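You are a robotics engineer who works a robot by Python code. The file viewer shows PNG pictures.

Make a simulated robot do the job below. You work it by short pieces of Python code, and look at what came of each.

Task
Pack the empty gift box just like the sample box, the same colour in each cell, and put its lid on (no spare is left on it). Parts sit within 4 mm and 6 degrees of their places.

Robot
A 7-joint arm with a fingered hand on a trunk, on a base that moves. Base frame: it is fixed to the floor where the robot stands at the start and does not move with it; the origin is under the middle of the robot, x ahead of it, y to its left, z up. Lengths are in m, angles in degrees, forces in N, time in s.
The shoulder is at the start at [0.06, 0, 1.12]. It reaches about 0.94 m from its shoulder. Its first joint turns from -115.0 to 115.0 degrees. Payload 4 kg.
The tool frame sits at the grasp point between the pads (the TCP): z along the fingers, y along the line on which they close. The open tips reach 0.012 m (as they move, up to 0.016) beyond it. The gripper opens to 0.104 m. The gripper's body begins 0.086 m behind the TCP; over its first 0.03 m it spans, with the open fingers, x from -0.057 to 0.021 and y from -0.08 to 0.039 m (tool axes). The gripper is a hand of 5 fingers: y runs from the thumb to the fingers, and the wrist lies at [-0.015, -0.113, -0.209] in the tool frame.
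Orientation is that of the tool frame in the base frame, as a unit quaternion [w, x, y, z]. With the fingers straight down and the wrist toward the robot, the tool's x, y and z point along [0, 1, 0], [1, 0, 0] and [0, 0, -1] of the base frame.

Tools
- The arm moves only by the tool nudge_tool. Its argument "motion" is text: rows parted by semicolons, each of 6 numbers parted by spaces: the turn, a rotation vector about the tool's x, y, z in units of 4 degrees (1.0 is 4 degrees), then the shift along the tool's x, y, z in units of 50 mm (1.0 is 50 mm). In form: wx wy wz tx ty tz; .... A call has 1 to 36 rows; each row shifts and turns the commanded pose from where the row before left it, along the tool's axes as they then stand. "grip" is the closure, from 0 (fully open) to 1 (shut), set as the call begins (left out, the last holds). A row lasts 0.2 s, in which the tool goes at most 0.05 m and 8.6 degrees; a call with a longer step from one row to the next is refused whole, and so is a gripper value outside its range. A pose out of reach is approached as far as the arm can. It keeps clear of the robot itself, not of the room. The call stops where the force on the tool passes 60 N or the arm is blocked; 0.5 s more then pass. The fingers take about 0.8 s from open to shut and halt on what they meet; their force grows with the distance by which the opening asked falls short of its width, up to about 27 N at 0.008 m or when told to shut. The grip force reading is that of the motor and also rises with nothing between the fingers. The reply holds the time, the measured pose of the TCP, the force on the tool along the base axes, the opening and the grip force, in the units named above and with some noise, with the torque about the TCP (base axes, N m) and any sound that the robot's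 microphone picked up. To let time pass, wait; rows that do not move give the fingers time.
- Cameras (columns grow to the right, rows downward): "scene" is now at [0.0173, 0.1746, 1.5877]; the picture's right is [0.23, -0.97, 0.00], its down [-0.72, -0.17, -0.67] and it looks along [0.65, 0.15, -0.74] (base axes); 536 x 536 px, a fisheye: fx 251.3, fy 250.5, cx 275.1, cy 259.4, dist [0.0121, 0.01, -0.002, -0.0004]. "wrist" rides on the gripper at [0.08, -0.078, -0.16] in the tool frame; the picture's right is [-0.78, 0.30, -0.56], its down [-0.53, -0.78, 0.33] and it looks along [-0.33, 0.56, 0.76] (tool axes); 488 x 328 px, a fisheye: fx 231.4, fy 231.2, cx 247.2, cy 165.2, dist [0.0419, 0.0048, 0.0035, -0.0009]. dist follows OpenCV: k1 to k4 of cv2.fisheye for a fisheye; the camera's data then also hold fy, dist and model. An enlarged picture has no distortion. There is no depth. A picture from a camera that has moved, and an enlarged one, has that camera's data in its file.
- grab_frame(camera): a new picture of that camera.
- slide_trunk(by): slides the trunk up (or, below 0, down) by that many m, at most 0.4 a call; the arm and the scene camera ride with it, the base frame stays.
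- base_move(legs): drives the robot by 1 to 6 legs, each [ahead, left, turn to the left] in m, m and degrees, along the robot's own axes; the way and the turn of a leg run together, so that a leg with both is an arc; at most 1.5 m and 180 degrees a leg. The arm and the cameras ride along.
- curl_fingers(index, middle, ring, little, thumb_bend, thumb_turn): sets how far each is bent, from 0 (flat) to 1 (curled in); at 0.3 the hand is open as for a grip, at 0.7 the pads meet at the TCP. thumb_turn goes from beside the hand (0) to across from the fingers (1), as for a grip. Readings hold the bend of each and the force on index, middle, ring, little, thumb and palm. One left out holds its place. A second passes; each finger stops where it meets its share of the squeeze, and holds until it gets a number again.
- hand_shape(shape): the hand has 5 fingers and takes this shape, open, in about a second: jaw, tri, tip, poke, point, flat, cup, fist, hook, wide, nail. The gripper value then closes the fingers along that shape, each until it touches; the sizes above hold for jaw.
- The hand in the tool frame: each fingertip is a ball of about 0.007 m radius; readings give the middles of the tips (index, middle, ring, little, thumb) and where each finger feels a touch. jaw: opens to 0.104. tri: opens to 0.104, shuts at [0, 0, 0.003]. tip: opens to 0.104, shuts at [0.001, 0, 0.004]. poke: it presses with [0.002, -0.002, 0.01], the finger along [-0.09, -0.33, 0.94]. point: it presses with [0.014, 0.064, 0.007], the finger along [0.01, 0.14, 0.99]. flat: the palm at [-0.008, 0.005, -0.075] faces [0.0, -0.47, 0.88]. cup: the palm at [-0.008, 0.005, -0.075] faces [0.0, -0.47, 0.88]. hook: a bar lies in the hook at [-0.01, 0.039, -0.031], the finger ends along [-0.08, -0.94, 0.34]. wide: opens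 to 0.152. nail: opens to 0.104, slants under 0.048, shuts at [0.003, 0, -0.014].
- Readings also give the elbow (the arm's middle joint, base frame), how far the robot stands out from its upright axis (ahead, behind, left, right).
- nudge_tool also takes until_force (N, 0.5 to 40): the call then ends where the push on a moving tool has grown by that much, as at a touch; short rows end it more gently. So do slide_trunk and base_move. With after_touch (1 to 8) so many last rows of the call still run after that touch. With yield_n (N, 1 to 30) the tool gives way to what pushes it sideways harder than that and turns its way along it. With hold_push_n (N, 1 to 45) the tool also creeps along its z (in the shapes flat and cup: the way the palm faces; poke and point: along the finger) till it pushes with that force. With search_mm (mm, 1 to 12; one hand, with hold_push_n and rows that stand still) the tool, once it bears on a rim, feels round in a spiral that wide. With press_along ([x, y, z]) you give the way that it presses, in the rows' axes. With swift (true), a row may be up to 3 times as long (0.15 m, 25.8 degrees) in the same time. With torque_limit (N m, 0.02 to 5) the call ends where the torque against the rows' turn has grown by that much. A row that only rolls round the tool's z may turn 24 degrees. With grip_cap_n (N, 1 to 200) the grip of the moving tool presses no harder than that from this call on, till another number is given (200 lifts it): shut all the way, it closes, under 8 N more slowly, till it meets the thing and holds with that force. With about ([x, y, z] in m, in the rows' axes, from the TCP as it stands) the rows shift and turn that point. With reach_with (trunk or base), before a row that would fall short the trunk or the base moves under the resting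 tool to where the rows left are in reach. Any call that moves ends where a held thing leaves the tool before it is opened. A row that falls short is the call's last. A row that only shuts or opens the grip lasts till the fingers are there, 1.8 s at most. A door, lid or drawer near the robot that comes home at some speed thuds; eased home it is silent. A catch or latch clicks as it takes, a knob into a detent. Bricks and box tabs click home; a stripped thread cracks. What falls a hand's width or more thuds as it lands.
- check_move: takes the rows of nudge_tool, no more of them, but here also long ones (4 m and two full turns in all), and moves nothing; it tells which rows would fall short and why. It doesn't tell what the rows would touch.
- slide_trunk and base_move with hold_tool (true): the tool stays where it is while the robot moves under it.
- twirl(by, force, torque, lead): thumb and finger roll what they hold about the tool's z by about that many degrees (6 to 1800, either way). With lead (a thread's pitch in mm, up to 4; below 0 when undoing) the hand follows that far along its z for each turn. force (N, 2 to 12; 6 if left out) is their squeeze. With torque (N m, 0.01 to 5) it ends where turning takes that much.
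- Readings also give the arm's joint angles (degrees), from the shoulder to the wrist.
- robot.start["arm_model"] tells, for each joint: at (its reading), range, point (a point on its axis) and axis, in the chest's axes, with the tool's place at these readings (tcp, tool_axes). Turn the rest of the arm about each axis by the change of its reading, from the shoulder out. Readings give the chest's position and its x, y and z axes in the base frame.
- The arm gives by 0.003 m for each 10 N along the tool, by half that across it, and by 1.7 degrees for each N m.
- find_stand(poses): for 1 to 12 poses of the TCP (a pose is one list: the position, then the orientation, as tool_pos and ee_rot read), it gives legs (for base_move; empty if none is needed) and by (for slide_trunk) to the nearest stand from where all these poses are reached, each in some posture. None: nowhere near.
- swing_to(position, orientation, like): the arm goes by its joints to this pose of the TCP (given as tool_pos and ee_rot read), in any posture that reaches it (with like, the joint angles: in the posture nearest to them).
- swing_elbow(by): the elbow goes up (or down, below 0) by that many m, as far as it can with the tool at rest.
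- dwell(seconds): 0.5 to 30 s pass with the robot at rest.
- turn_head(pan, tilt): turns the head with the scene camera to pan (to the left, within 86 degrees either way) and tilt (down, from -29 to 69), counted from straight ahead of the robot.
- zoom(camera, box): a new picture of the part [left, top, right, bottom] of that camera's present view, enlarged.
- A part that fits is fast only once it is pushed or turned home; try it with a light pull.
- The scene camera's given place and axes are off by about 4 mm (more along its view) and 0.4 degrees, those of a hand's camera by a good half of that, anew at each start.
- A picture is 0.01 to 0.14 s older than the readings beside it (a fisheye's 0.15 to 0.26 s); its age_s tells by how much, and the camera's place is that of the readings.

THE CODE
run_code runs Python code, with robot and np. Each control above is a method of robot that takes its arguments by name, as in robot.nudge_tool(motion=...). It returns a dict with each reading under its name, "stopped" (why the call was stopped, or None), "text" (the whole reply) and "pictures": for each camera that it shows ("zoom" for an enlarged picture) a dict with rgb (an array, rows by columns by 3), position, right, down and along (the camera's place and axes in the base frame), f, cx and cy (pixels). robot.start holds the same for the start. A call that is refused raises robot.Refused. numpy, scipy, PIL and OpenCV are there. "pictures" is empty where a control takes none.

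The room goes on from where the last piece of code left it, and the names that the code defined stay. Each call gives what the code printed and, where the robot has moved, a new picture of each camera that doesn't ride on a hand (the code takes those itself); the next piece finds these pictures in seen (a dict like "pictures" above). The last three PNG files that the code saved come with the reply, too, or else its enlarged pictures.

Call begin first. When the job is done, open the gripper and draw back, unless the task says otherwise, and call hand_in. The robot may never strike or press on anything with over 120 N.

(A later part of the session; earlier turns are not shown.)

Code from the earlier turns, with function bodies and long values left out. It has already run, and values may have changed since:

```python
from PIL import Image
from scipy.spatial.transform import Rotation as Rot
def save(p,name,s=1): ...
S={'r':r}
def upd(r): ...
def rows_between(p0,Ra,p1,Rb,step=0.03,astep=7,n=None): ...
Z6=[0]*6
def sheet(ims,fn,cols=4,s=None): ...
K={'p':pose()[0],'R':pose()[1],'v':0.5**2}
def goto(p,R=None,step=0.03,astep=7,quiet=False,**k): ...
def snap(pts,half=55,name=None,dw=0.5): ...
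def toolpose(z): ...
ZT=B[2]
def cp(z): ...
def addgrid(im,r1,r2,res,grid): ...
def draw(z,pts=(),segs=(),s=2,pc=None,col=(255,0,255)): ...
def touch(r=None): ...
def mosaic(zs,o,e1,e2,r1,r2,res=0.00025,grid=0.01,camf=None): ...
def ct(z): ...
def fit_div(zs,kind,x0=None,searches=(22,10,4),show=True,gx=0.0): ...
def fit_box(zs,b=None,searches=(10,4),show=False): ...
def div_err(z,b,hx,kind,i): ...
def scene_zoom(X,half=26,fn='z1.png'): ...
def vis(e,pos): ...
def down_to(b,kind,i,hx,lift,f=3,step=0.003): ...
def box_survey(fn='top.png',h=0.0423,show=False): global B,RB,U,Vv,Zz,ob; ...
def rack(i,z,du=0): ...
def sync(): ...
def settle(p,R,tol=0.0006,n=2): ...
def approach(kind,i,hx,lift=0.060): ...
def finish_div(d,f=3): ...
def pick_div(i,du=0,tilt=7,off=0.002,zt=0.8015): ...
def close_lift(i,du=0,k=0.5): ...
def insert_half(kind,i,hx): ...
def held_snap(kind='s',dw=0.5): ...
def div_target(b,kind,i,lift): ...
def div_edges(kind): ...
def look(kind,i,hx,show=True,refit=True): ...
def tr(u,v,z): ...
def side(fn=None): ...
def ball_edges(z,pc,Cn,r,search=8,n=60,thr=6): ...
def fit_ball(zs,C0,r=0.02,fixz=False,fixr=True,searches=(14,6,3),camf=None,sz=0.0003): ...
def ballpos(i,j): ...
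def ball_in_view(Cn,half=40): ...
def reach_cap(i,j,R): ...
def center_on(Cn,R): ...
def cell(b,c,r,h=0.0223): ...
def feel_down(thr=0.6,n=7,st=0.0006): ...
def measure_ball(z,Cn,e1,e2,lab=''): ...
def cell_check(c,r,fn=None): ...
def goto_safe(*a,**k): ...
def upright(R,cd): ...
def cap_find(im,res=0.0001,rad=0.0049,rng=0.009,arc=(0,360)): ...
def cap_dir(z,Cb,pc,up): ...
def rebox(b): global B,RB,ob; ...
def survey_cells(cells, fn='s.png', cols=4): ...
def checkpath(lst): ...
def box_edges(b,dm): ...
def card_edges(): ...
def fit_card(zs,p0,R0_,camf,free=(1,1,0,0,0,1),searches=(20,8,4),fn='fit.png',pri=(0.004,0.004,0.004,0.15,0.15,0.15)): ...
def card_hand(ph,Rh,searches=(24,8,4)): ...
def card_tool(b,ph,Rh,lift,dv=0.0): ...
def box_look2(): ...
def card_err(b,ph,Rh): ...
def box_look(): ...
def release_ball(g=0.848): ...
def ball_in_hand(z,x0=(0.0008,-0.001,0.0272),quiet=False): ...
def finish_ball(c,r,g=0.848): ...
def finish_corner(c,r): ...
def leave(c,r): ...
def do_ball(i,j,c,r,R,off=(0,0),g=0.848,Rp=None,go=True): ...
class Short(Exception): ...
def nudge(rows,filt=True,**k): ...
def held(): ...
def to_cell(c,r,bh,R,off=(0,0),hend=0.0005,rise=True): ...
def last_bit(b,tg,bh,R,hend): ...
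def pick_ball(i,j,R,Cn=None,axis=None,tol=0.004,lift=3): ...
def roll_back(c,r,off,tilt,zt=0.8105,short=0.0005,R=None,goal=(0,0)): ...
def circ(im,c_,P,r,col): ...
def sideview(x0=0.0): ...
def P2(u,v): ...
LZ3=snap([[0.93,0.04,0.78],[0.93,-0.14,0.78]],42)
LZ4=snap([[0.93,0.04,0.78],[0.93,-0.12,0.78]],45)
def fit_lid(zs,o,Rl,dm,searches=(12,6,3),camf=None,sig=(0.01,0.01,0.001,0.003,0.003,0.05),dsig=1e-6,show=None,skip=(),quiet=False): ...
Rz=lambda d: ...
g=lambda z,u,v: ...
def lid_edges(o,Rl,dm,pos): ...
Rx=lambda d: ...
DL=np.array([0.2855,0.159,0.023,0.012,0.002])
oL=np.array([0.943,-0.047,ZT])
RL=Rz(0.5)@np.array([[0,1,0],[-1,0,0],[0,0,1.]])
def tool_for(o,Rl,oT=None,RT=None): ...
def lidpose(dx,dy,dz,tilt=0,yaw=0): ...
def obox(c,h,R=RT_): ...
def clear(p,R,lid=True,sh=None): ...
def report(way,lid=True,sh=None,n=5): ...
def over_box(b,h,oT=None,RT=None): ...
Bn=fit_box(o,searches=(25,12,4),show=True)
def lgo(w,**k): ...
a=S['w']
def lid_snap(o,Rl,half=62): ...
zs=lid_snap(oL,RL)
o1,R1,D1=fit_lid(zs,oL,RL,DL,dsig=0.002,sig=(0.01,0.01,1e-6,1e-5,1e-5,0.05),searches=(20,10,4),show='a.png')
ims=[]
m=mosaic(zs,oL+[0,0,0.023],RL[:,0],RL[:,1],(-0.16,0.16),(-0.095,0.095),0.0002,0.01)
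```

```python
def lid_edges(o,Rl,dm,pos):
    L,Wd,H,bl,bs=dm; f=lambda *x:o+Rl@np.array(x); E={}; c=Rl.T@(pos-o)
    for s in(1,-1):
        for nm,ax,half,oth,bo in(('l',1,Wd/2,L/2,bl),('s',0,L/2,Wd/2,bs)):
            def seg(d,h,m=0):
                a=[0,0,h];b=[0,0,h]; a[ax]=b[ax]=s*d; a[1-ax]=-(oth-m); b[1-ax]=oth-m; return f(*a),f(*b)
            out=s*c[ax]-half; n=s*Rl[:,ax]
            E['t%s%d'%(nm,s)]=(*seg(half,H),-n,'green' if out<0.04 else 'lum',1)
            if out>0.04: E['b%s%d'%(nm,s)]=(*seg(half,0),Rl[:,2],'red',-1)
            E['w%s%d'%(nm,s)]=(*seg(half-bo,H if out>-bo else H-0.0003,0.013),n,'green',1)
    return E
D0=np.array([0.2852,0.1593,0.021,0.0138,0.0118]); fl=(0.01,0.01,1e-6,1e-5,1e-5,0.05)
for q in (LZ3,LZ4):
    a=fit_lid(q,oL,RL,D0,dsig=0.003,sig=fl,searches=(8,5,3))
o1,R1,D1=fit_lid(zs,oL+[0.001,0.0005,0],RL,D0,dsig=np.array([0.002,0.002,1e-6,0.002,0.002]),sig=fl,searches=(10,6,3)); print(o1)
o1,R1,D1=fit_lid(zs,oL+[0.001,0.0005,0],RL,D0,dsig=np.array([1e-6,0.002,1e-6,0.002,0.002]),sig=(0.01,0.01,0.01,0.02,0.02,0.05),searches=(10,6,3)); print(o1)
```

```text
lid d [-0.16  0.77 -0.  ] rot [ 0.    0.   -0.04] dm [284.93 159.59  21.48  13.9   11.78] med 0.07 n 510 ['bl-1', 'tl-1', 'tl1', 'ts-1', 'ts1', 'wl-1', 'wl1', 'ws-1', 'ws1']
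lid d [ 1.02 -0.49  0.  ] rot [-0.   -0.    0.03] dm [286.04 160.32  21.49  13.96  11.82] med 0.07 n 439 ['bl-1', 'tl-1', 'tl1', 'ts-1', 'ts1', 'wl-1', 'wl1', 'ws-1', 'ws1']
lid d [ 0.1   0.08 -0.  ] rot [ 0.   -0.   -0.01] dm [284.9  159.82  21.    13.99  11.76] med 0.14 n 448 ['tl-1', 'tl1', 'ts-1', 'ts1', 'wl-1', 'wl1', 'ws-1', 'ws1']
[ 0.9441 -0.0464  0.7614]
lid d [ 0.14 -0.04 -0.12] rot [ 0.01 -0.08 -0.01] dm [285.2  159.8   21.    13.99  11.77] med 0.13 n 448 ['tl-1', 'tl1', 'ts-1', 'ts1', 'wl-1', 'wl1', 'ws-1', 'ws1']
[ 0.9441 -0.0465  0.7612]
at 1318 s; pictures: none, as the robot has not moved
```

```python
DL=np.array([0.2855,0.160,0.0215,0.014,0.0118])
TG=5.4; RLT=Rx(-TG)@np.array([[-1,0,0],[0,1,0],[0,0,-1.]]); oLT=np.array([-0.004,0.0092,-0.0164])+RLT@np.array([0,0,-DL[2]])
def lid_look(o=None,Rl=None,free=False,se=(10,4),show=None,quiet=False):
    o=oL if o is None else o; Rl=RL if Rl is None else Rl
    zs=lid_snap(o,Rl); S['lz']=zs
    o1,R1,_=fit_lid(zs,o,Rl,DL,sig=(0.01,0.01,0.01,0.05,0.05,0.05) if free else (0.01,0.01,0.003,0.01,0.01,0.05),searches=se,show=show,quiet=quiet)
    K['p'],K['R']=[a.copy() for a in toolpose(zs[0])]; K['v']=0.1
    return o1,R1
def rel_tips(o,Rl):
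    t=np.array(S['r']['fingertips']); q=((K['p']+t@K['R'].T)-o)@Rl-[0,0,DL[2]]; print('tips in lid frame (mm)',(q*1000).round(1).tolist())
oL=np.array([0.944,-0.0465,ZT]); RL=Rz(0.49)@np.array([[0,1,0],[-1,0,0],[0,0,1.]])
print(S['r']['fingertips'])
r=goto(*tool_for(oL+[0,0,0.016],RL),step=0.004,until_force=2.5)
o1,R1=lid_look(); rel_tips(o1,R1)
r=goto(*tool_for(o1+[0,0,0.007],RL),step=0.002,until_force=2.5)
o1,R1=lid_look(); rel_tips(o1,R1); touch(); print(S['r']['joint angles'])
sheet([z['rgb'] for z in S['lz'][2:4]],'a.png',cols=2,s=1.5)
```

```text
[[0.0119, 0.0974, -0.0251], [-0.0111, 0.1056, -0.0187], [-0.0329, 0.0977, -0.0242], [-0.0541, 0.0762, -0.0357], [0.0022, -0.0792, -0.0082]]
t1319 p [ 0.9345 -0.041   0.7835] yaw 0.7 z [-0.088  0.002 -0.996] F [0.6, -0.7, 0.4] T [-0.02, 0.01, 0.01] w 0.1615 gf 0.0 ff [0.0, 0.0, 0.1, 0.1, 0.0, 0.1] stop None
lid d [ 0.25  0.5  -0.23] rot [-0.06 -0.06  0.03] dm [285.5 160.   21.5  14.   11.8] med 0.19 n 408 ['tl-1', 'tl1', 'ts-1', 'ts1', 'wl-1', 'wl1', 'ws-1', 'ws1']
tips in lid frame (mm) [[-17.4, 89.3, 17.4], [5.5, 96.9, 10.2], [27.4, 89.5, 16.3], [48.7, 69.2, 29.5], [-7.5, -88.1, 16.1]]
t1321 p [ 0.9341 -0.0435  0.7742] yaw 0.4 z [-0.099 -0.003 -0.995] F [0.2, -0.4, -0.7] T [0.0, 0.02, -0.03] w 0.1615 gf 0.0 ff [0.0, 0.1, 0.0, 0.0, 0.1, 0.0] stop None
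lid d [1.14 0.08 0.07] rot [-0.06 -0.05 -0.08] dm [285.5 160.   21.5  14.   11.8] med 0.19 n 379 ['tl-1', 'tl1', 'ts-1', 'ts1', 'wl-1', 'wl1', 'ws-1', 'ws1']
tips in lid frame (mm) [[-15.5, 88.6, 6.7], [7.5, 96.2, -0.4], [29.3, 88.9, 5.9], [50.4, 68.7, 19.5], [-5.6, -88.7, 7.6]]
touch None ff [0.0, 0.1, 0.0, 0.0, 0.0, 0.0] F [-0.42, -0.23, -0.5] w 0.1615 p [0.9341, -0.0434, 0.774]
[13.5, 59.9, 11.4, 38.0, -5.6, 51.6, -8.6]
at 1322 s; pictures: scene, a.png
```

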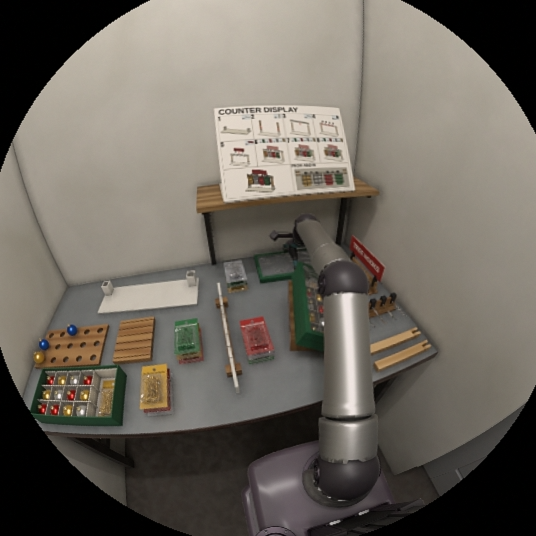

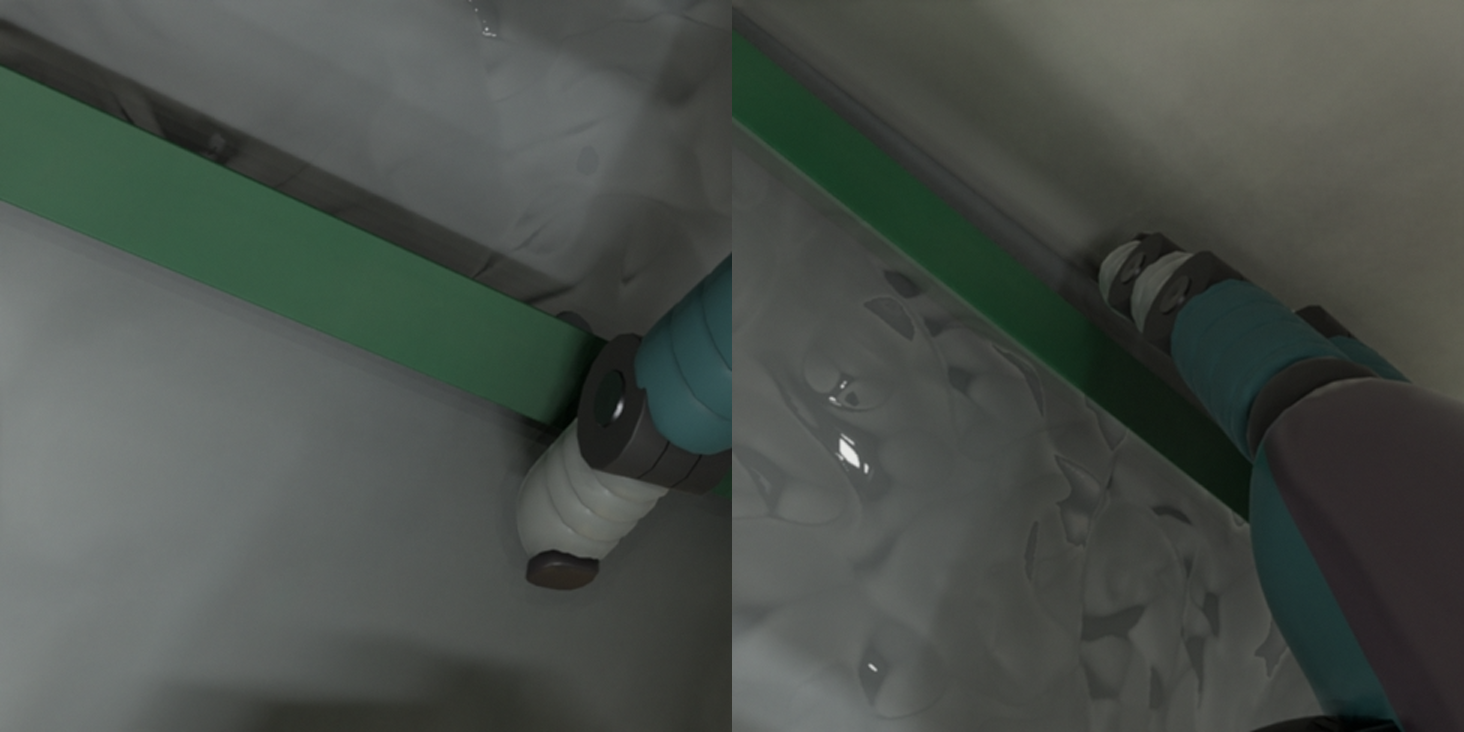

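```python
def wstep(d,n=3):
    return nudge([[0,0,0,*(K['R'].T@np.array(d)/0.05)]]+[Z6]*n,filt=False)
for k in range(10):
    r=wstep([0,0,-0.001]); touch()
    if max(r['finger forces'])>0.4: break
o1,R1=lid_look(); rel_tips(o1,R1); touch()
```

```text
touch None ff [0.0, 0.0, 0.0, 0.0, 0.0, 0.0] F [0.13, 0.08, -0.36] w 0.1615 p [0.9337, -0.0416, 0.7741]
touch None ff [0.0, 0.0, 0.0, 0.0, 0.0, 0.0] F [0.04, -0.04, 0.0] w 0.1615 p [0.9344, -0.0425, 0.7723]
touch None ff [0.1, 0.0, 0.1, 0.0, 0.1, 0.0] F [0.13, -0.1, -0.16] w 0.1615 p [0.9338, -0.0428, 0.7706]
touch None ff [0.1, 0.0, 0.0, 0.1, 0.0, 0.0] F [0.18, -0.29, -0.04] w 0.1615 p [0.9332, -0.0428, 0.771]
touch None ff [0.1, 0.1, 0.0, 0.1, 0.1, 0.1] F [0.2, -0.18, 0.07] w 0.1615 p [0.9334, -0.0429, 0.7694]
touch None ff [0.1, 0.1, 0.1, 0.1, 0.2, 0.0] F [0.06, 0.07, 0.42] w 0.1616 p [0.9334, -0.0439, 0.7688]
touch [[0.0119, 0.0911, -0.0231], None, None, None, [0.0088, -0.0681, -0.0063]] ff [0.8, 0.1, 0.1, 0.0, 0.7, 0.1] F [0.04, -0.39, 0.58] w 0.1605 p [0.9334, -0.0437, 0.7684]
lid d [ 0.89  1.06 -0.67] rot [-0.09 -0.01 -0.81] dm [285.5 160.   21.5  14.   11.8] med 0.2 n 369 ['tl-1', 'tl1', 'ts-1', 'ts1', 'wl-1', 'wl1', 'ws-1', 'ws1']
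tips in lid frame (mm) [[-13.7, 84.6, 0.3], [7.6, 95.4, -5.4], [29.5, 88.4, 0.8], [51.0, 68.5, 14.4], [-11.5, -89.2, 2.4]]
touch [[0.0109, 0.0886, -0.0223], None, None, None, [0.0105, -0.0699, -0.0071]] ff [1.8, 0.0, 0.0, 0.1, 1.5, 0.0] F [0.4, 0.31, 1.51] w 0.1591 p [0.9336, -0.0436, 0.7686]
at 1329 s; pictures: scene, 2666_zoom.png, 2667_zoom.png, 2668_zoom.png
```

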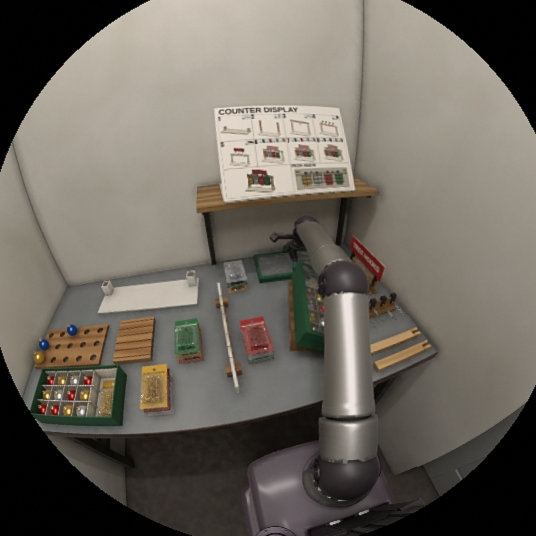

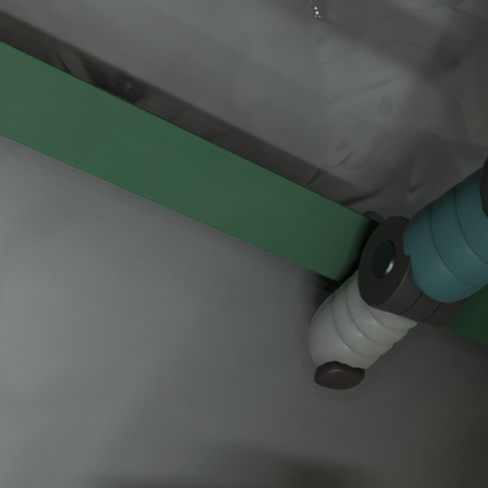

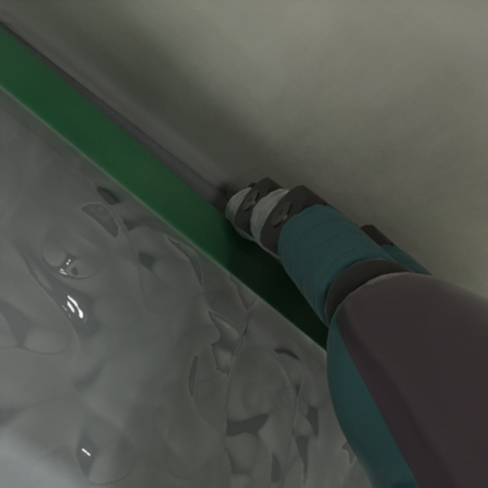

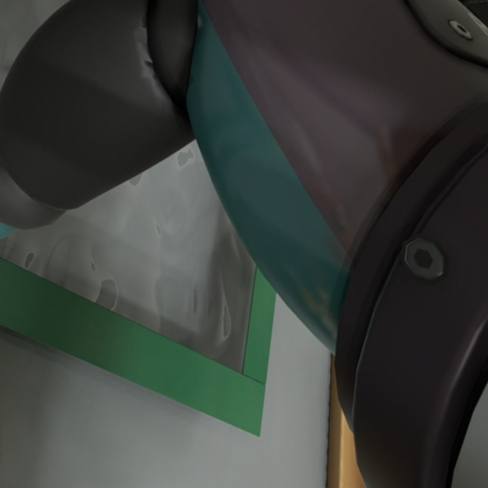

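```python
r=upd(robot.dwell(seconds=1.5)); print(r['text'])
o1,R1=lid_look(o1,R1); rel_tips(o1,R1)
z=snap([o1+R1@np.array([-0.01,-0.083,0.022]),o1+R1@np.array([-0.01,0.083,0.022])],30,dw=0); sheet([q['rgb'] for q in z],'a.png',cols=2,s=1.5)
```

```text
time: 1330.5
tool_pos: [0.9334, -0.0437, 0.7685]
ee_rot: [-0.034, 0.703, 0.71, -0.036]
wrist_force: [1.0, -1.2, 1.7]
mean force: [0.1, -0.49, 1.73]
torque: [0.01, -0.06, 0.03]
gripper_width: 0.1591
gripper_force: 1.2
shape: fingers
bend: [0.01, 0.0, 0.0, 0.0, 0.03, 0.87]
finger forces: [1.5, 0.0, 0.1, 0.1, 1.3, 0.1]
fingertips: [[0.0114, 0.0957, -0.0243], [-0.0111, 0.1056, -0.0187], [-0.0329, 0.0977, -0.0242], [-0.0541, 0.0762, -0.0357], [0.0132, -0.0772, -0.0072]]
touch: [[0.0117, 0.0888, -0.0219], -, -, -, [0.0135, -0.0711, -0.0068]]
joint angles: [13.7, 60.0, 11.5, 38.8, -5.6, 50.6, -8.8]
elbow: [0.4938, -0.0229, 1.0376]
trunk travel left (down, up): [-0.442, 0.548]
robot x, y, heading: [0.1403, 0.0498, 0.1]
stands out: [0.911, 0.276, 0.276, 0.276]
chest position: [0.1421, 0.0492, 0.8629]
chest axes: [[1.0, 0.0033, -0.0022], [-0.0033, 1.0, -0.0001], [0.0022, 0.0001, 1.0]]
head pan, tilt: [-11.9, 34.9]
lid d [-1.17  1.34  0.22] rot [ 0.03 -0.02 -0.55] dm [285.5 160.   21.5  14.   11.8] med 0.19 n 372 ['tl-1', 'tl1', 'ts-1', 'ts1', 'wl-1', 'wl1', 'ws-1', 'ws1']
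tips in lid frame (mm) [[-14.2, 86.6, 0.6], [8.1, 96.5, -5.9], [30.1, 89.7, 0.3], [51.8, 70.0, 13.9], [-11.5, -87.1, 0.8]]
at 1331 s; pictures: scene, a.png
```

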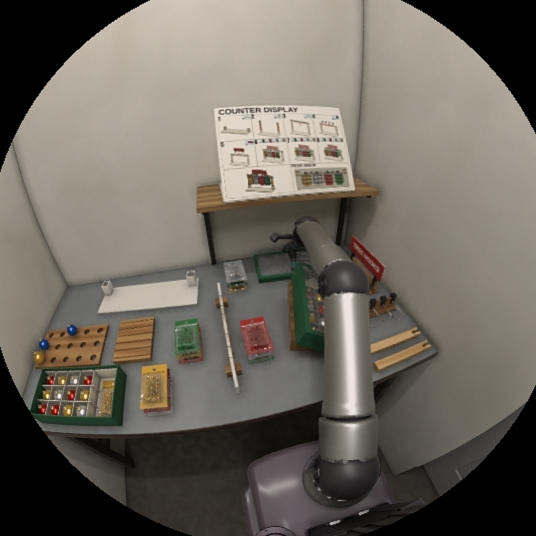

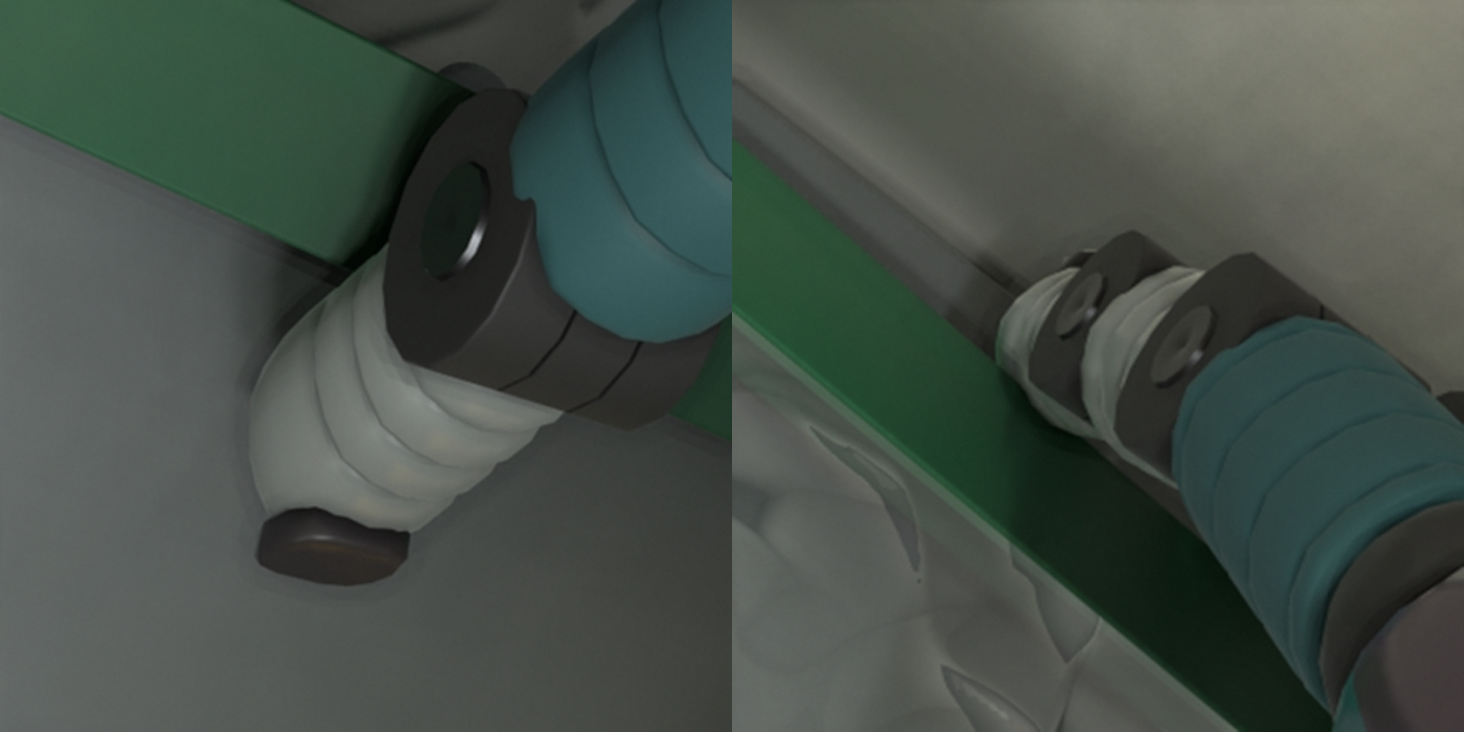

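```python
def hs():
    r=S['r']; print('bend',r['bend'],'ff',r['finger forces'],'F',r.get('mean force'),'gf',r['gripper_force']); print('  tips',r['fingertips']); print('  touch',r.get('touch'))
r=nudge([Z6]*2,grip_cap_n=8,filt=False); hs()
r=upd(robot.curl_fingers(index=0.15,middle=0.18,ring=0.15)); hs()
r=upd(robot.dwell(seconds=1.5)); hs()
o1,R1=lid_look(o1,R1,free=True); rel_tips(o1,R1); hs()
```

```text
bend [0.0, 0.0, 0.0, 0.0, 0.16, 0.85] ff [1.0, 0.1, 0.2, 0.0, 2.8, 0.0] F [0.0, -0.18, 0.87] gf 1.9
  tips [[0.0117, 0.097, -0.0265], [-0.0111, 0.1056, -0.0187], [-0.0329, 0.0977, -0.0242], [-0.0541, 0.0762, -0.0357], [0.0179, -0.0748, -0.0051]]
  touch [[0.0123, 0.0931, -0.0218], None, [-0.0322, 0.0908, -0.0225], None, [0.0171, -0.0666, -0.0054]]
bend [0.02, 0.03, 0.06, 0.0, 0.02, 0.84] ff [0.1, 3.3, 1.4, 0.0, 0.0, 0.0] F [0.9, -0.18, 3.42] gf 2.6
  tips [[0.0082, 0.094, -0.0218], [-0.0098, 0.1014, -0.013], [-0.0288, 0.0917, -0.019], [-0.0541, 0.0762, -0.0357], [0.0207, -0.0802, -0.0093]]
  touch [None, [-0.01, 0.0858, -0.0193], [-0.0282, 0.0856, -0.0196], None, None]
bend [0.02, 0.02, 0.07, 0.0, 0.03, 0.82] ff [0.1, 1.4, 1.3, 0.1, 0.1, 0.1] F [0.9, -0.2, 3.74] gf 1.6
  tips [[0.0082, 0.094, -0.0218], [-0.0094, 0.1023, -0.0133], [-0.0286, 0.0919, -0.0181], [-0.0541, 0.0762, -0.0357], [0.0263, -0.0804, -0.0103]]
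  touch [None, [-0.0086, 0.0848, -0.0198], [-0.0294, 0.0841, -0.0204], None, None]
lid d [-4.86  1.32  0.54] rot [-0.   -0.02 -1.43] dm [285.5 160.   21.5  14.   11.8] med 0.22 n 384 ['tl-1', 'tl1', 'ts-1', 'ts1', 'wl-1', 'wl1', 'ws-1', 'ws1']
tips in lid frame (mm) [[-11.5, 89.7, -1.3], [5.5, 96.7, -11.3], [25.1, 86.1, -4.8], [51.6, 76.5, 14.4], [-25.5, -85.9, 5.2]]
bend [0.02, 0.02, 0.08, 0.0, 0.0, 0.77] ff [0.0, 2.5, 0.5, 0.0, 0.7, 0.0] F [0.99, -0.07, 2.3] gf 1.7
  tips [[0.0082, 0.094, -0.0218], [-0.0091, 0.1011, -0.0124], [-0.0281, 0.089, -0.0177], [-0.0541, 0.0762, -0.0357], [0.0311, -0.0804, -0.0117]]
  touch [None, [-0.0088, 0.0811, -0.0207], [-0.028, 0.0801, -0.0207], None, [0.0309, -0.0761, -0.0056]]
at 1335 s; pictures: scene, 2689_zoom.png, 2690_zoom.png, 2691_zoom.png
```

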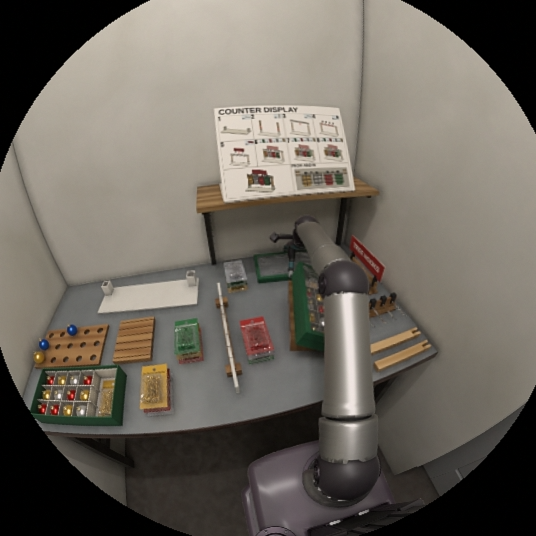

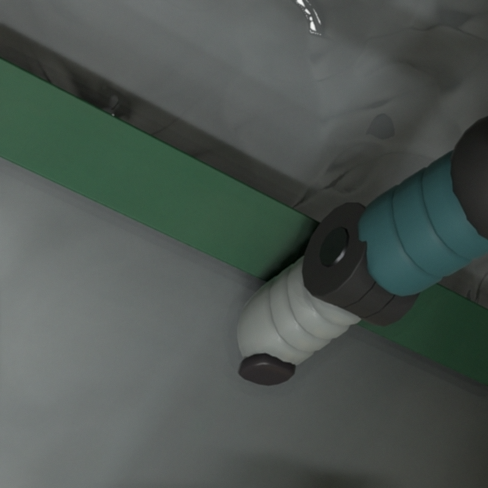

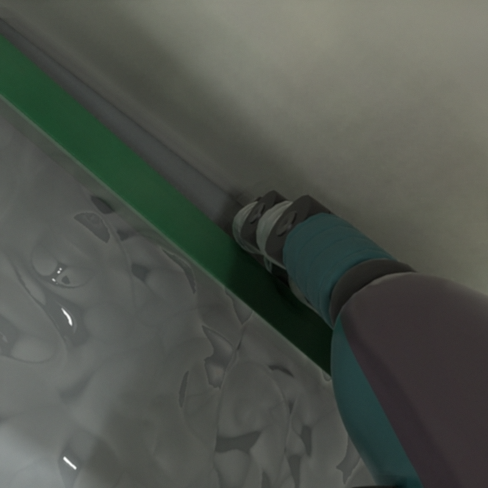

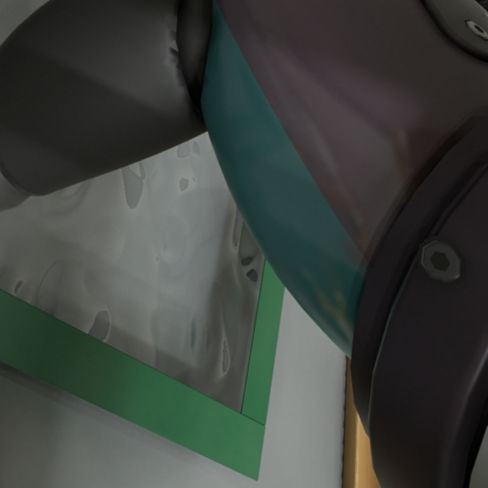

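```python
r=upd(robot.curl_fingers(index=0,middle=0,ring=0)); hs()
wstep([0,0,0.004],0); wstep([0,0,0.006],2); hs()
r=upd(robot.curl_fingers(index=0,middle=0,ring=0,little=0,thumb_bend=0,thumb_turn=1)); r=upd(robot.dwell(seconds=1)); hs()
o1,R1=lid_look(o1,R1,se=(16,8,4)); rel_tips(o1,R1); print(o1,np.degrees(np.arctan2(R1[1,1],R1[0,1])))
save(S['w'],'a.png',2)
```

```text
bend [0.0, 0.03, 0.01, 0.0, 0.05, 0.78] ff [0.0, 0.0, 0.0, 0.1, 3.8, 0.1] F [-0.32, 0.53, 3.24] gf 2.3
  tips [[0.0113, 0.0953, -0.0238], [-0.0087, 0.1016, -0.0145], [-0.0295, 0.0976, -0.0241], [-0.0541, 0.0762, -0.0357], [0.0289, -0.0777, -0.0099]]
  touch [None, None, None, None, [0.029, -0.0754, -0.005]]
bend [0.0, 0.0, 0.0, 0.0, 0.02, 0.79] ff [0.1, 0.0, 0.0, 0.0, 0.0, 0.0] F [-0.26, 0.03, 0.05] gf 0.0
  tips [[0.0116, 0.096, -0.0241], [-0.0108, 0.1054, -0.0169], [-0.0333, 0.0966, -0.0234], [-0.0541, 0.0762, -0.0357], [0.0294, -0.08, -0.0109]]
  touch None
bend [0.0, 0.0, 0.0, 0.0, 0.08, 0.99] ff [0.0, 0.0, 0.1, 0.0, 0.0, 0.0] F [0.06, 0.15, 0.83] gf 0.0
  tips [[0.011, 0.096, -0.0238], [-0.0115, 0.1055, -0.0198], [-0.0327, 0.098, -0.0237], [-0.0541, 0.0762, -0.0357], [0.0027, -0.0783, -0.0075]]
  touch None
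lid d [-1.37  0.12  0.34] rot [ 0.05 -0.06 -1.16] dm [285.5 160.   21.5  14.   11.8] med 0.19 n 429 ['tl-1', 'tl1', 'ts-1', 'ts1', 'wl-1', 'wl1', 'ws-1', 'ws1']
tips in lid frame (mm) [[-17.6, 91.2, 9.2], [4.2, 101.8, 4.4], [25.8, 96.2, 9.0], [48.6, 77.3, 23.2], [1.5, -83.4, 10.9]]
[ 0.9375 -0.0427  0.7618] -3.4631212989794404
at 1342 s; pictures: scene, a.png
```

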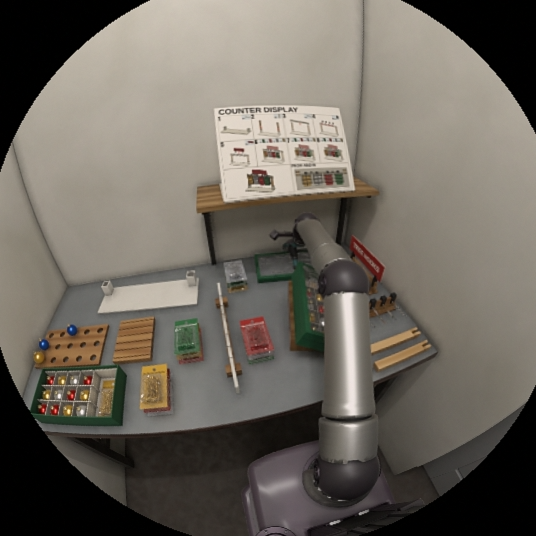

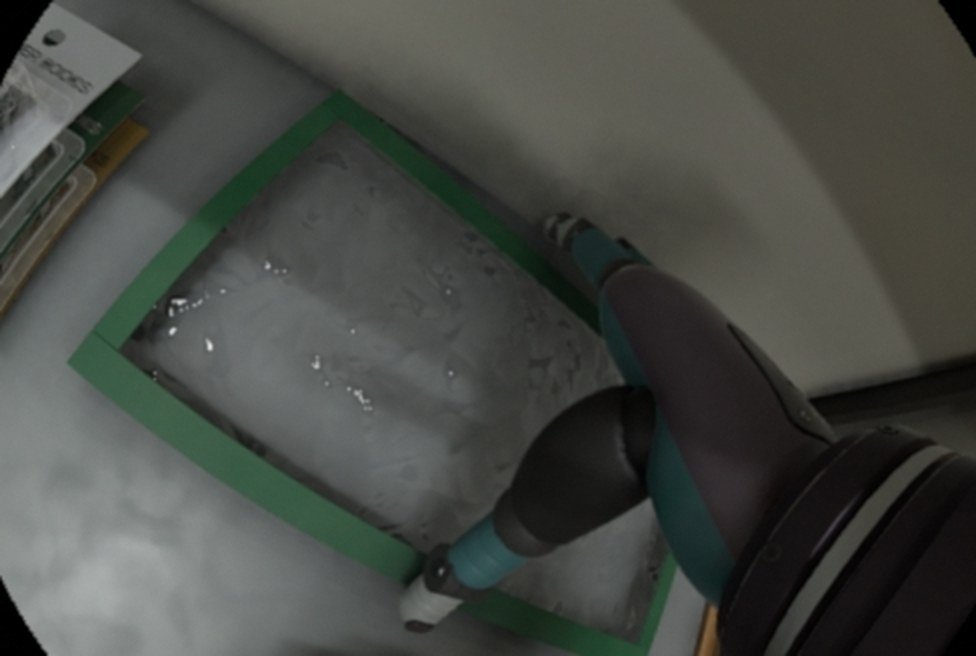

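```python
def flat(R_):
    y=np.arctan2(R_[1,1],R_[0,1]); return Rz(np.degrees(y))@np.array([[0,1,0],[-1,0,0],[0,0,1.]])
def straddle(o1,R1,hs_=(0.012,0.006,0.002)):
    for h in hs_:
        r=goto(*tool_for(o1+[0,0,h],flat(R1)),step=0.002,astep=1.5,quiet=True); nudge([Z6]*2)
        o1,R1=lid_look(o1,R1,quiet=True); rel_tips(o1,R1); touch()
    return o1,R1
o1,R1=straddle(o1,R1); hs()
r=upd(robot.curl_fingers(index=0.25,middle=0.25,ring=0.25,thumb_bend=0.3,thumb_turn=1.0)); hs()
for k in range(2): r=upd(robot.dwell(seconds=1.0)); hs()
o1,R1=lid_look(o1,R1,free=True); rel_tips(o1,R1); hs(); save(S['w'],'a.png',2)
```

```text
tips in lid frame (mm) [[-16.0, 87.6, 10.3], [7.1, 97.2, 6.0], [28.3, 90.1, 10.7], [49.7, 69.7, 24.8], [-4.0, -86.1, 13.1]]
touch None ff [0.0, 0.0, 0.0, 0.0, 0.0, 0.0] F [0.15, 0.64, -0.47] w 0.1606 p [0.9287, -0.0385, 0.7797]
tips in lid frame (mm) [[-16.0, 86.4, 5.1], [7.0, 96.0, 0.6], [28.3, 89.0, 5.1], [49.8, 68.5, 19.0], [-4.0, -87.3, 7.7]]
touch None ff [0.0, 0.1, 0.0, 0.0, 0.0, 0.0] F [0.12, -0.02, 0.11] w 0.1606 p [0.9278, -0.0382, 0.7739]
tips in lid frame (mm) [[-15.4, 85.7, 2.5], [7.6, 95.1, -3.6], [28.7, 87.9, 1.1], [50.0, 67.2, 15.1], [-3.1, -88.2, 2.3]]
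touch None ff [0.2, 0.0, 0.1, 0.1, 0.1, 0.0] F [0.08, 0.21, 0.16] w 0.1609 p [0.9284, -0.0378, 0.7685]
bend [0.0, 0.0, 0.0, 0.0, 0.01, 0.99] ff [0.2, 0.0, 0.1, 0.1, 0.1, 0.0] F [0.08, 0.21, 0.16] gf 0.3
  tips [[0.0114, 0.0954, -0.025], [-0.0115, 0.1055, -0.0198], [-0.0327, 0.098, -0.0237], [-0.0541, 0.0762, -0.0357], [-0.0018, -0.0776, -0.0085]]
  touch None
bend [0.01, 0.04, 0.02, 0.0, 0.15, 0.99] ff [2.1, 2.3, 2.2, 0.0, 8.3, 0.0] F [-0.56, -0.38, 4.2] gf 7.3
  tips [[0.0083, 0.0948, -0.0212], [-0.0107, 0.1011, -0.0139], [-0.0284, 0.0949, -0.0215], [-0.0541, 0.0762, -0.0357], [-0.0017, -0.0733, -0.0043]]
  touch [[0.0087, 0.0931, -0.0173], [-0.0117, 0.093, -0.0172], [-0.0292, 0.0935, -0.0176], None, [-0.0011, -0.0665, -0.0028]]
bend [0.01, 0.03, 0.02, 0.0, 0.17, 0.99] ff [2.0, 2.2, 2.1, 0.0, 8.2, 0.0] F [-1.15, -0.03, 6.44] gf 7.7
  tips [[0.0083, 0.0948, -0.0212], [-0.0107, 0.1011, -0.0139], [-0.0301, 0.0948, -0.0214], [-0.0541, 0.0762, -0.0357], [-0.0017, -0.0733, -0.0043]]
  touch [[0.0085, 0.093, -0.0172], [-0.0108, 0.094, -0.0172], [-0.0299, 0.0934, -0.017], None, [-0.001, -0.067, -0.0026]]
bend [0.01, 0.04, 0.02, 0.0, 0.17, 0.99] ff [2.1, 2.3, 2.1, 0.0, 8.1, 0.0] F [-1.08, 0.13, 6.22] gf 6.8
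  tips [[0.0083, 0.0948, -0.0212], [-0.0107, 0.1011, -0.0139], [-0.0301, 0.0948, -0.0214], [-0.0541, 0.0762, -0.0357], [-0.0017, -0.0733, -0.0043]]
  touch [[0.0072, 0.093, -0.0177], [-0.0114, 0.0937, -0.0171], [-0.0302, 0.0926, -0.017], None, [-0.0011, -0.0666, -0.0031]]
lid d [ 2.66 -0.29  0.43] rot [ 0.05 -0.03 -0.67] dm [285.5 160.   21.5  14.   11.8] med 0.19 n 377 ['tl-1', 'tl1', 'ts-1', 'ts1', 'wl-1', 'wl1', 'ws-1', 'ws1']
tips in lid frame (mm) [[-13.1, 82.3, 3.1], [5.9, 88.0, -4.7], [25.3, 82.5, 3.4], [49.3, 65.4, 19.4], [-2.2, -86.6, 1.2]]
bend [0.01, 0.04, 0.02, 0.0, 0.17, 0.99] ff [2.0, 2.3, 2.0, 0.0, 7.9, 0.0] F [-1.0, 0.09, 6.08] gf 7.1
  tips [[0.0083, 0.0948, -0.0212], [-0.0107, 0.1011, -0.0139], [-0.0301, 0.0948, -0.0214], [-0.0541, 0.0762, -0.0357], [-0.0017, -0.0733, -0.0043]]
  touch [[0.0065, 0.0935, -0.017], [-0.0109, 0.0934, -0.0172], [-0.0294, 0.0931, -0.0169], None, [-0.0009, -0.067, -0.0037]]
at 1353 s; pictures: scene, a.png
```

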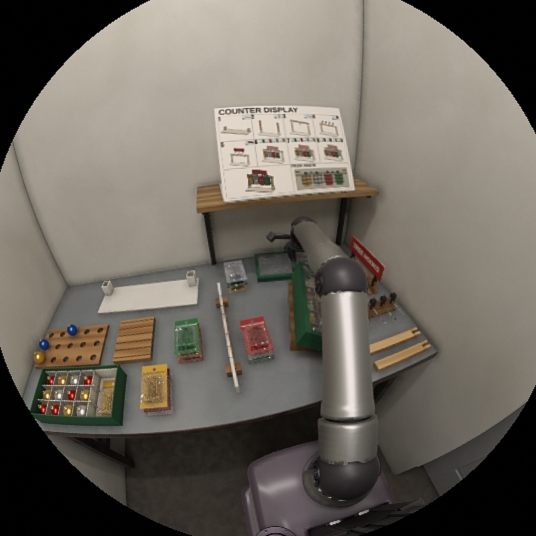

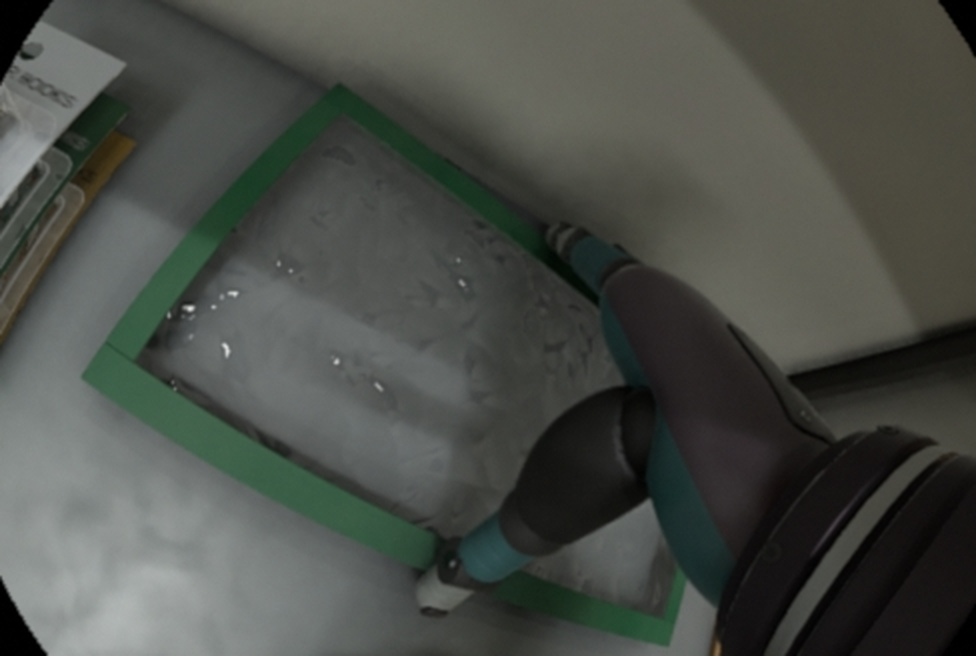

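```python
def lid_in_hand(oT=None,RT=None,se=(10,4),show=None,half=62):
    oT=S.get('oT',oLT) if oT is None else oT; RT=S.get('RT',RLT) if RT is None else RT
    zs=lid_snap(K['p']+K['R']@oT,K['R']@RT,half); S['lz']=zs
    o,R_,_=fit_lid(zs,oT,RT,DL,camf=ct,sig=(0.01,0.01,0.01,0.05,0.05,0.05),searches=se,show=show,quiet=True)
    K['p'],K['R']=[a.copy() for a in toolpose(zs[0])]; K['v']=0.1
    ow,Rw=K['p']+K['R']@o,K['R']@R_; S['oT'],S['RT']=o,R_
    print('in hand',(o*1000).round(2),'rot',np.degrees(Rot.from_matrix(RLT.T@R_).as_rotvec()).round(2),'| world',ow.round(4),'slope u,v',np.degrees(Rw[2,:2]).round(2),'yaw',np.degrees(np.arctan2(Rw[1,1],Rw[0,1])).round(2))
    return o,R_
S['oT'],S['RT']=K['R'].T@(o1-K['p']),K['R'].T@R1
lid_in_hand()
for k in range(5):
    wstep([0,0,0.001],3); touch()
lid_in_hand(); hs()
```

```text
in hand [-4.25 14.95 10.62] rot [-0.33  0.26 -0.31] | world [ 0.9419 -0.0427  0.761 ] slope u,v [0.02 0.04] yaw -4.03
touch [[0.0081, 0.0923, -0.0173], [-0.0114, 0.0927, -0.0167], [-0.0293, 0.0926, -0.0166], None, [-0.0007, -0.0675, -0.0029]] ff [1.9, 2.2, 2.0, 0.0, 7.6, 0.1] F [-1.04, 0.6, 5.16] w 0.1537 p [0.9283, -0.0376, 0.7732]
touch [[0.0084, 0.093, -0.0175], [-0.0109, 0.0928, -0.0163], [-0.0291, 0.092, -0.017], None, [-0.0008, -0.0673, -0.0023]] ff [1.9, 2.2, 1.9, 0.1, 7.5, 0.0] F [-0.95, 0.71, 5.33] w 0.1537 p [0.9283, -0.0376, 0.7732]
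touch [[0.0081, 0.0933, -0.0161], [-0.0114, 0.0934, -0.0158], [-0.0288, 0.0933, -0.0159], None, [-0.0016, -0.0669, -0.0014]] ff [1.4, 2.0, 1.4, 0.1, 6.7, 0.0] F [-1.65, 0.19, 4.55] w 0.1527 p [0.9275, -0.038, 0.7746]
touch [[0.0073, 0.0945, -0.0154], [-0.0111, 0.0953, -0.0152], [-0.0281, 0.0943, -0.0136], None, [0.0009, -0.0639, -0.0019]] ff [0.8, 2.8, 1.8, 0.0, 5.3, 0.0] F [-0.52, 0.04, 4.46] w 0.1496 p [0.9284, -0.0399, 0.7755]
touch [[0.0077, 0.0931, -0.0145], [-0.0118, 0.0961, -0.0138], [-0.027, 0.0944, -0.0139], None, [0.0012, -0.0641, -0.0005]] ff [0.6, 2.9, 1.4, 0.1, 4.6, 0.0] F [-0.99, -0.64, 3.67] w 0.1484 p [0.928, -0.0394, 0.7761]
in hand [-3.09 17.96 13.44] rot [-0.4   0.27 -0.72] | world [ 0.9449 -0.0436  0.7611] slope u,v [0.01 0.16] yaw -4.14
bend [0.03, 0.03, 0.04, 0.0, 0.22, 0.97] ff [0.6, 2.8, 1.3, 0.0, 4.7, 0.0] F [-0.57, -0.87, 3.66] gf 4.2
  tips [[0.0073, 0.0931, -0.0201], [-0.011, 0.1018, -0.0142], [-0.0265, 0.0944, -0.0189], [-0.0541, 0.0762, -0.0357], [0.001, -0.0704, -0.0019]]
  touch [[0.0071, 0.0928, -0.0138], [-0.011, 0.0969, -0.0133], [-0.0267, 0.094, -0.0139], None, [0.0016, -0.0636, -0.0013]]
at 1359 s; pictures: scene, 2760_zoom.png, 2761_zoom.png, 2762_zoom.png
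```

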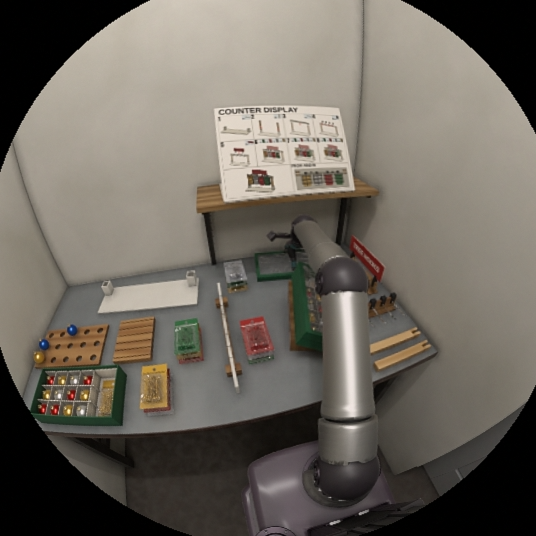

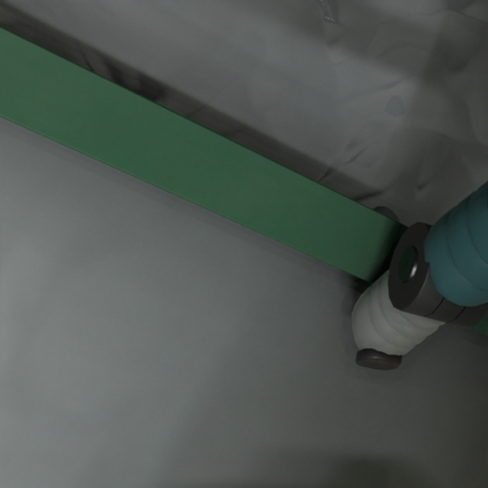

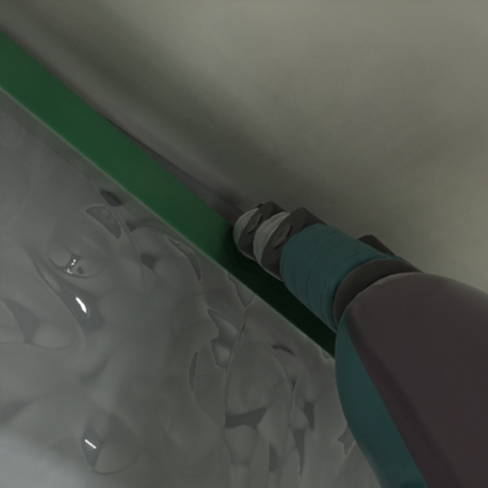

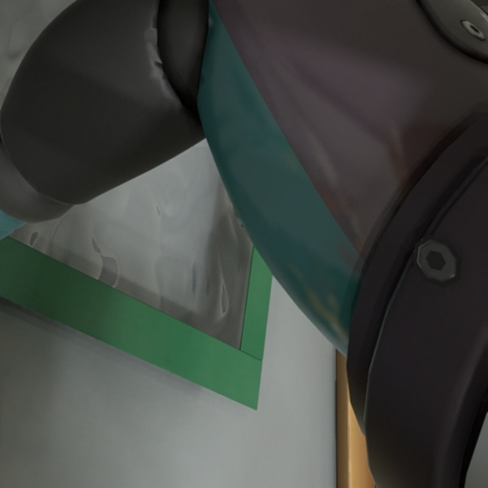

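```python
r=upd(robot.curl_fingers(thumb_bend=0.0,thumb_turn=1.0)); r=upd(robot.dwell(seconds=0.5)); hs()
wstep([0,0,-0.002],3); hs()
for k in range(6):
    R_=Rz(0.7)@K['R']; c=K['p']+K['R']@oLT; p_=c+[-0.003,0,0]-R_@oLT
    nudge(rows_between(K['p'],K['R'],p_,R_,0.001,1)+[Z6]*3,filt=False); touch()
o1,R1=lid_look(np.array([0.93,-0.0436,ZT]),flat(Rz(3)@R1),se=(40,20,8,4)); rel_tips(o1,R1); print(o1,np.degrees(np.arctan2(R1[1,1],R1[0,1]))); hs(); save(S['w'],'a.png',2)
```

```text
bend [0.03, 0.03, 0.05, 0.0, 0.02, 0.96] ff [0.1, 1.1, 0.0, 0.1, 0.0, 0.1] F [1.05, -0.7, 2.47] gf 1.0
  tips [[0.0072, 0.0919, -0.019], [-0.0107, 0.0998, -0.0124], [-0.0273, 0.0932, -0.0187], [-0.0541, 0.0762, -0.0357], [0.0044, -0.0797, -0.009]]
  touch [None, [-0.0109, 0.0869, -0.0148], None, None, None]
bend [0.03, 0.03, 0.04, 0.0, 0.02, 0.96] ff [0.3, 2.5, 0.0, 0.0, 0.0, 0.0] F [0.29, -0.61, 2.55] gf 0.9
  tips [[0.0072, 0.0919, -0.019], [-0.0107, 0.0998, -0.0124], [-0.0273, 0.0932, -0.0187], [-0.0541, 0.0762, -0.0357], [0.0044, -0.0797, -0.009]]
  touch [None, [-0.011, 0.0864, -0.0164], None, None, None]
touch [[0.0087, 0.0876, -0.0169], [-0.0111, 0.0859, -0.0167], None, None, None] ff [0.5, 2.2, 0.0, 0.1, 0.0, 0.0] F [1.17, 0.06, 2.47] w 0.158 p [0.9234, -0.0389, 0.7726]
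touch [[0.0083, 0.0874, -0.0173], [-0.0107, 0.0857, -0.0163], None, None, None] ff [0.6, 2.0, 0.1, 0.0, 0.0, 0.0] F [0.89, -0.38, 2.44] w 0.158 p [0.9219, -0.0386, 0.7725]
touch [[0.0086, 0.087, -0.0178], [-0.0107, 0.0857, -0.0169], None, None, None] ff [0.5, 2.5, 0.0, 0.0, 0.1, 0.0] F [0.78, -0.52, 2.4] w 0.1582 p [0.9189, -0.0396, 0.7716]
touch [[0.008, 0.0874, -0.0163], [-0.0108, 0.0859, -0.017], None, None, None] ff [0.5, 2.3, 0.0, 0.1, 0.1, 0.0] F [0.93, 0.44, 2.65] w 0.1582 p [0.9148, -0.0401, 0.773]
touch [[0.0072, 0.0867, -0.0168], [-0.0111, 0.0858, -0.0171], None, None, None] ff [0.9, 3.0, 0.1, 0.0, 0.0, 0.0] F [1.35, -0.5, 3.51] w 0.1583 p [0.913, -0.0406, 0.7721]
touch [[0.0078, 0.0868, -0.0173], [-0.011, 0.0868, -0.017], None, None, None] ff [0.6, 2.5, 0.0, 0.1, 0.1, 0.0] F [0.97, -0.42, 3.3] w 0.1583 p [0.9086, -0.0397, 0.773]
lid d [-13.23   3.91   0.28] rot [-0.03 -0.09 -2.54] dm [285.5 160.   21.5  14.   11.8] med 0.2 n 395 ['tl-1', 'tl1', 'ts-1', 'ts1', 'wl-1', 'wl1', 'ws-1', 'ws1']
tips in lid frame (mm) [[-12.0, 85.5, 1.7], [6.0, 93.0, -5.7], [22.2, 88.3, 0.4], [49.9, 74.5, 18.9], [1.6, -86.5, 5.6]]
[ 0.9168 -0.0397  0.7616] -3.5613860026615987
bend [0.02, 0.03, 0.04, 0.0, 0.02, 0.96] ff [0.6, 2.4, 0.0, 0.1, 0.1, 0.1] F [0.78, -0.17, 2.77] gf 1.6
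  tips [[0.007, 0.0925, -0.02], [-0.0115, 0.0995, -0.0132], [-0.0273, 0.0932, -0.0187], [-0.0541, 0.0762, -0.0357], [0.0044, -0.0797, -0.009]]
  touch [[0.0084, 0.0869, -0.0163], [-0.0112, 0.0864, -0.0168], None, None, None]
at 1371 s; pictures: scene, a.png
```

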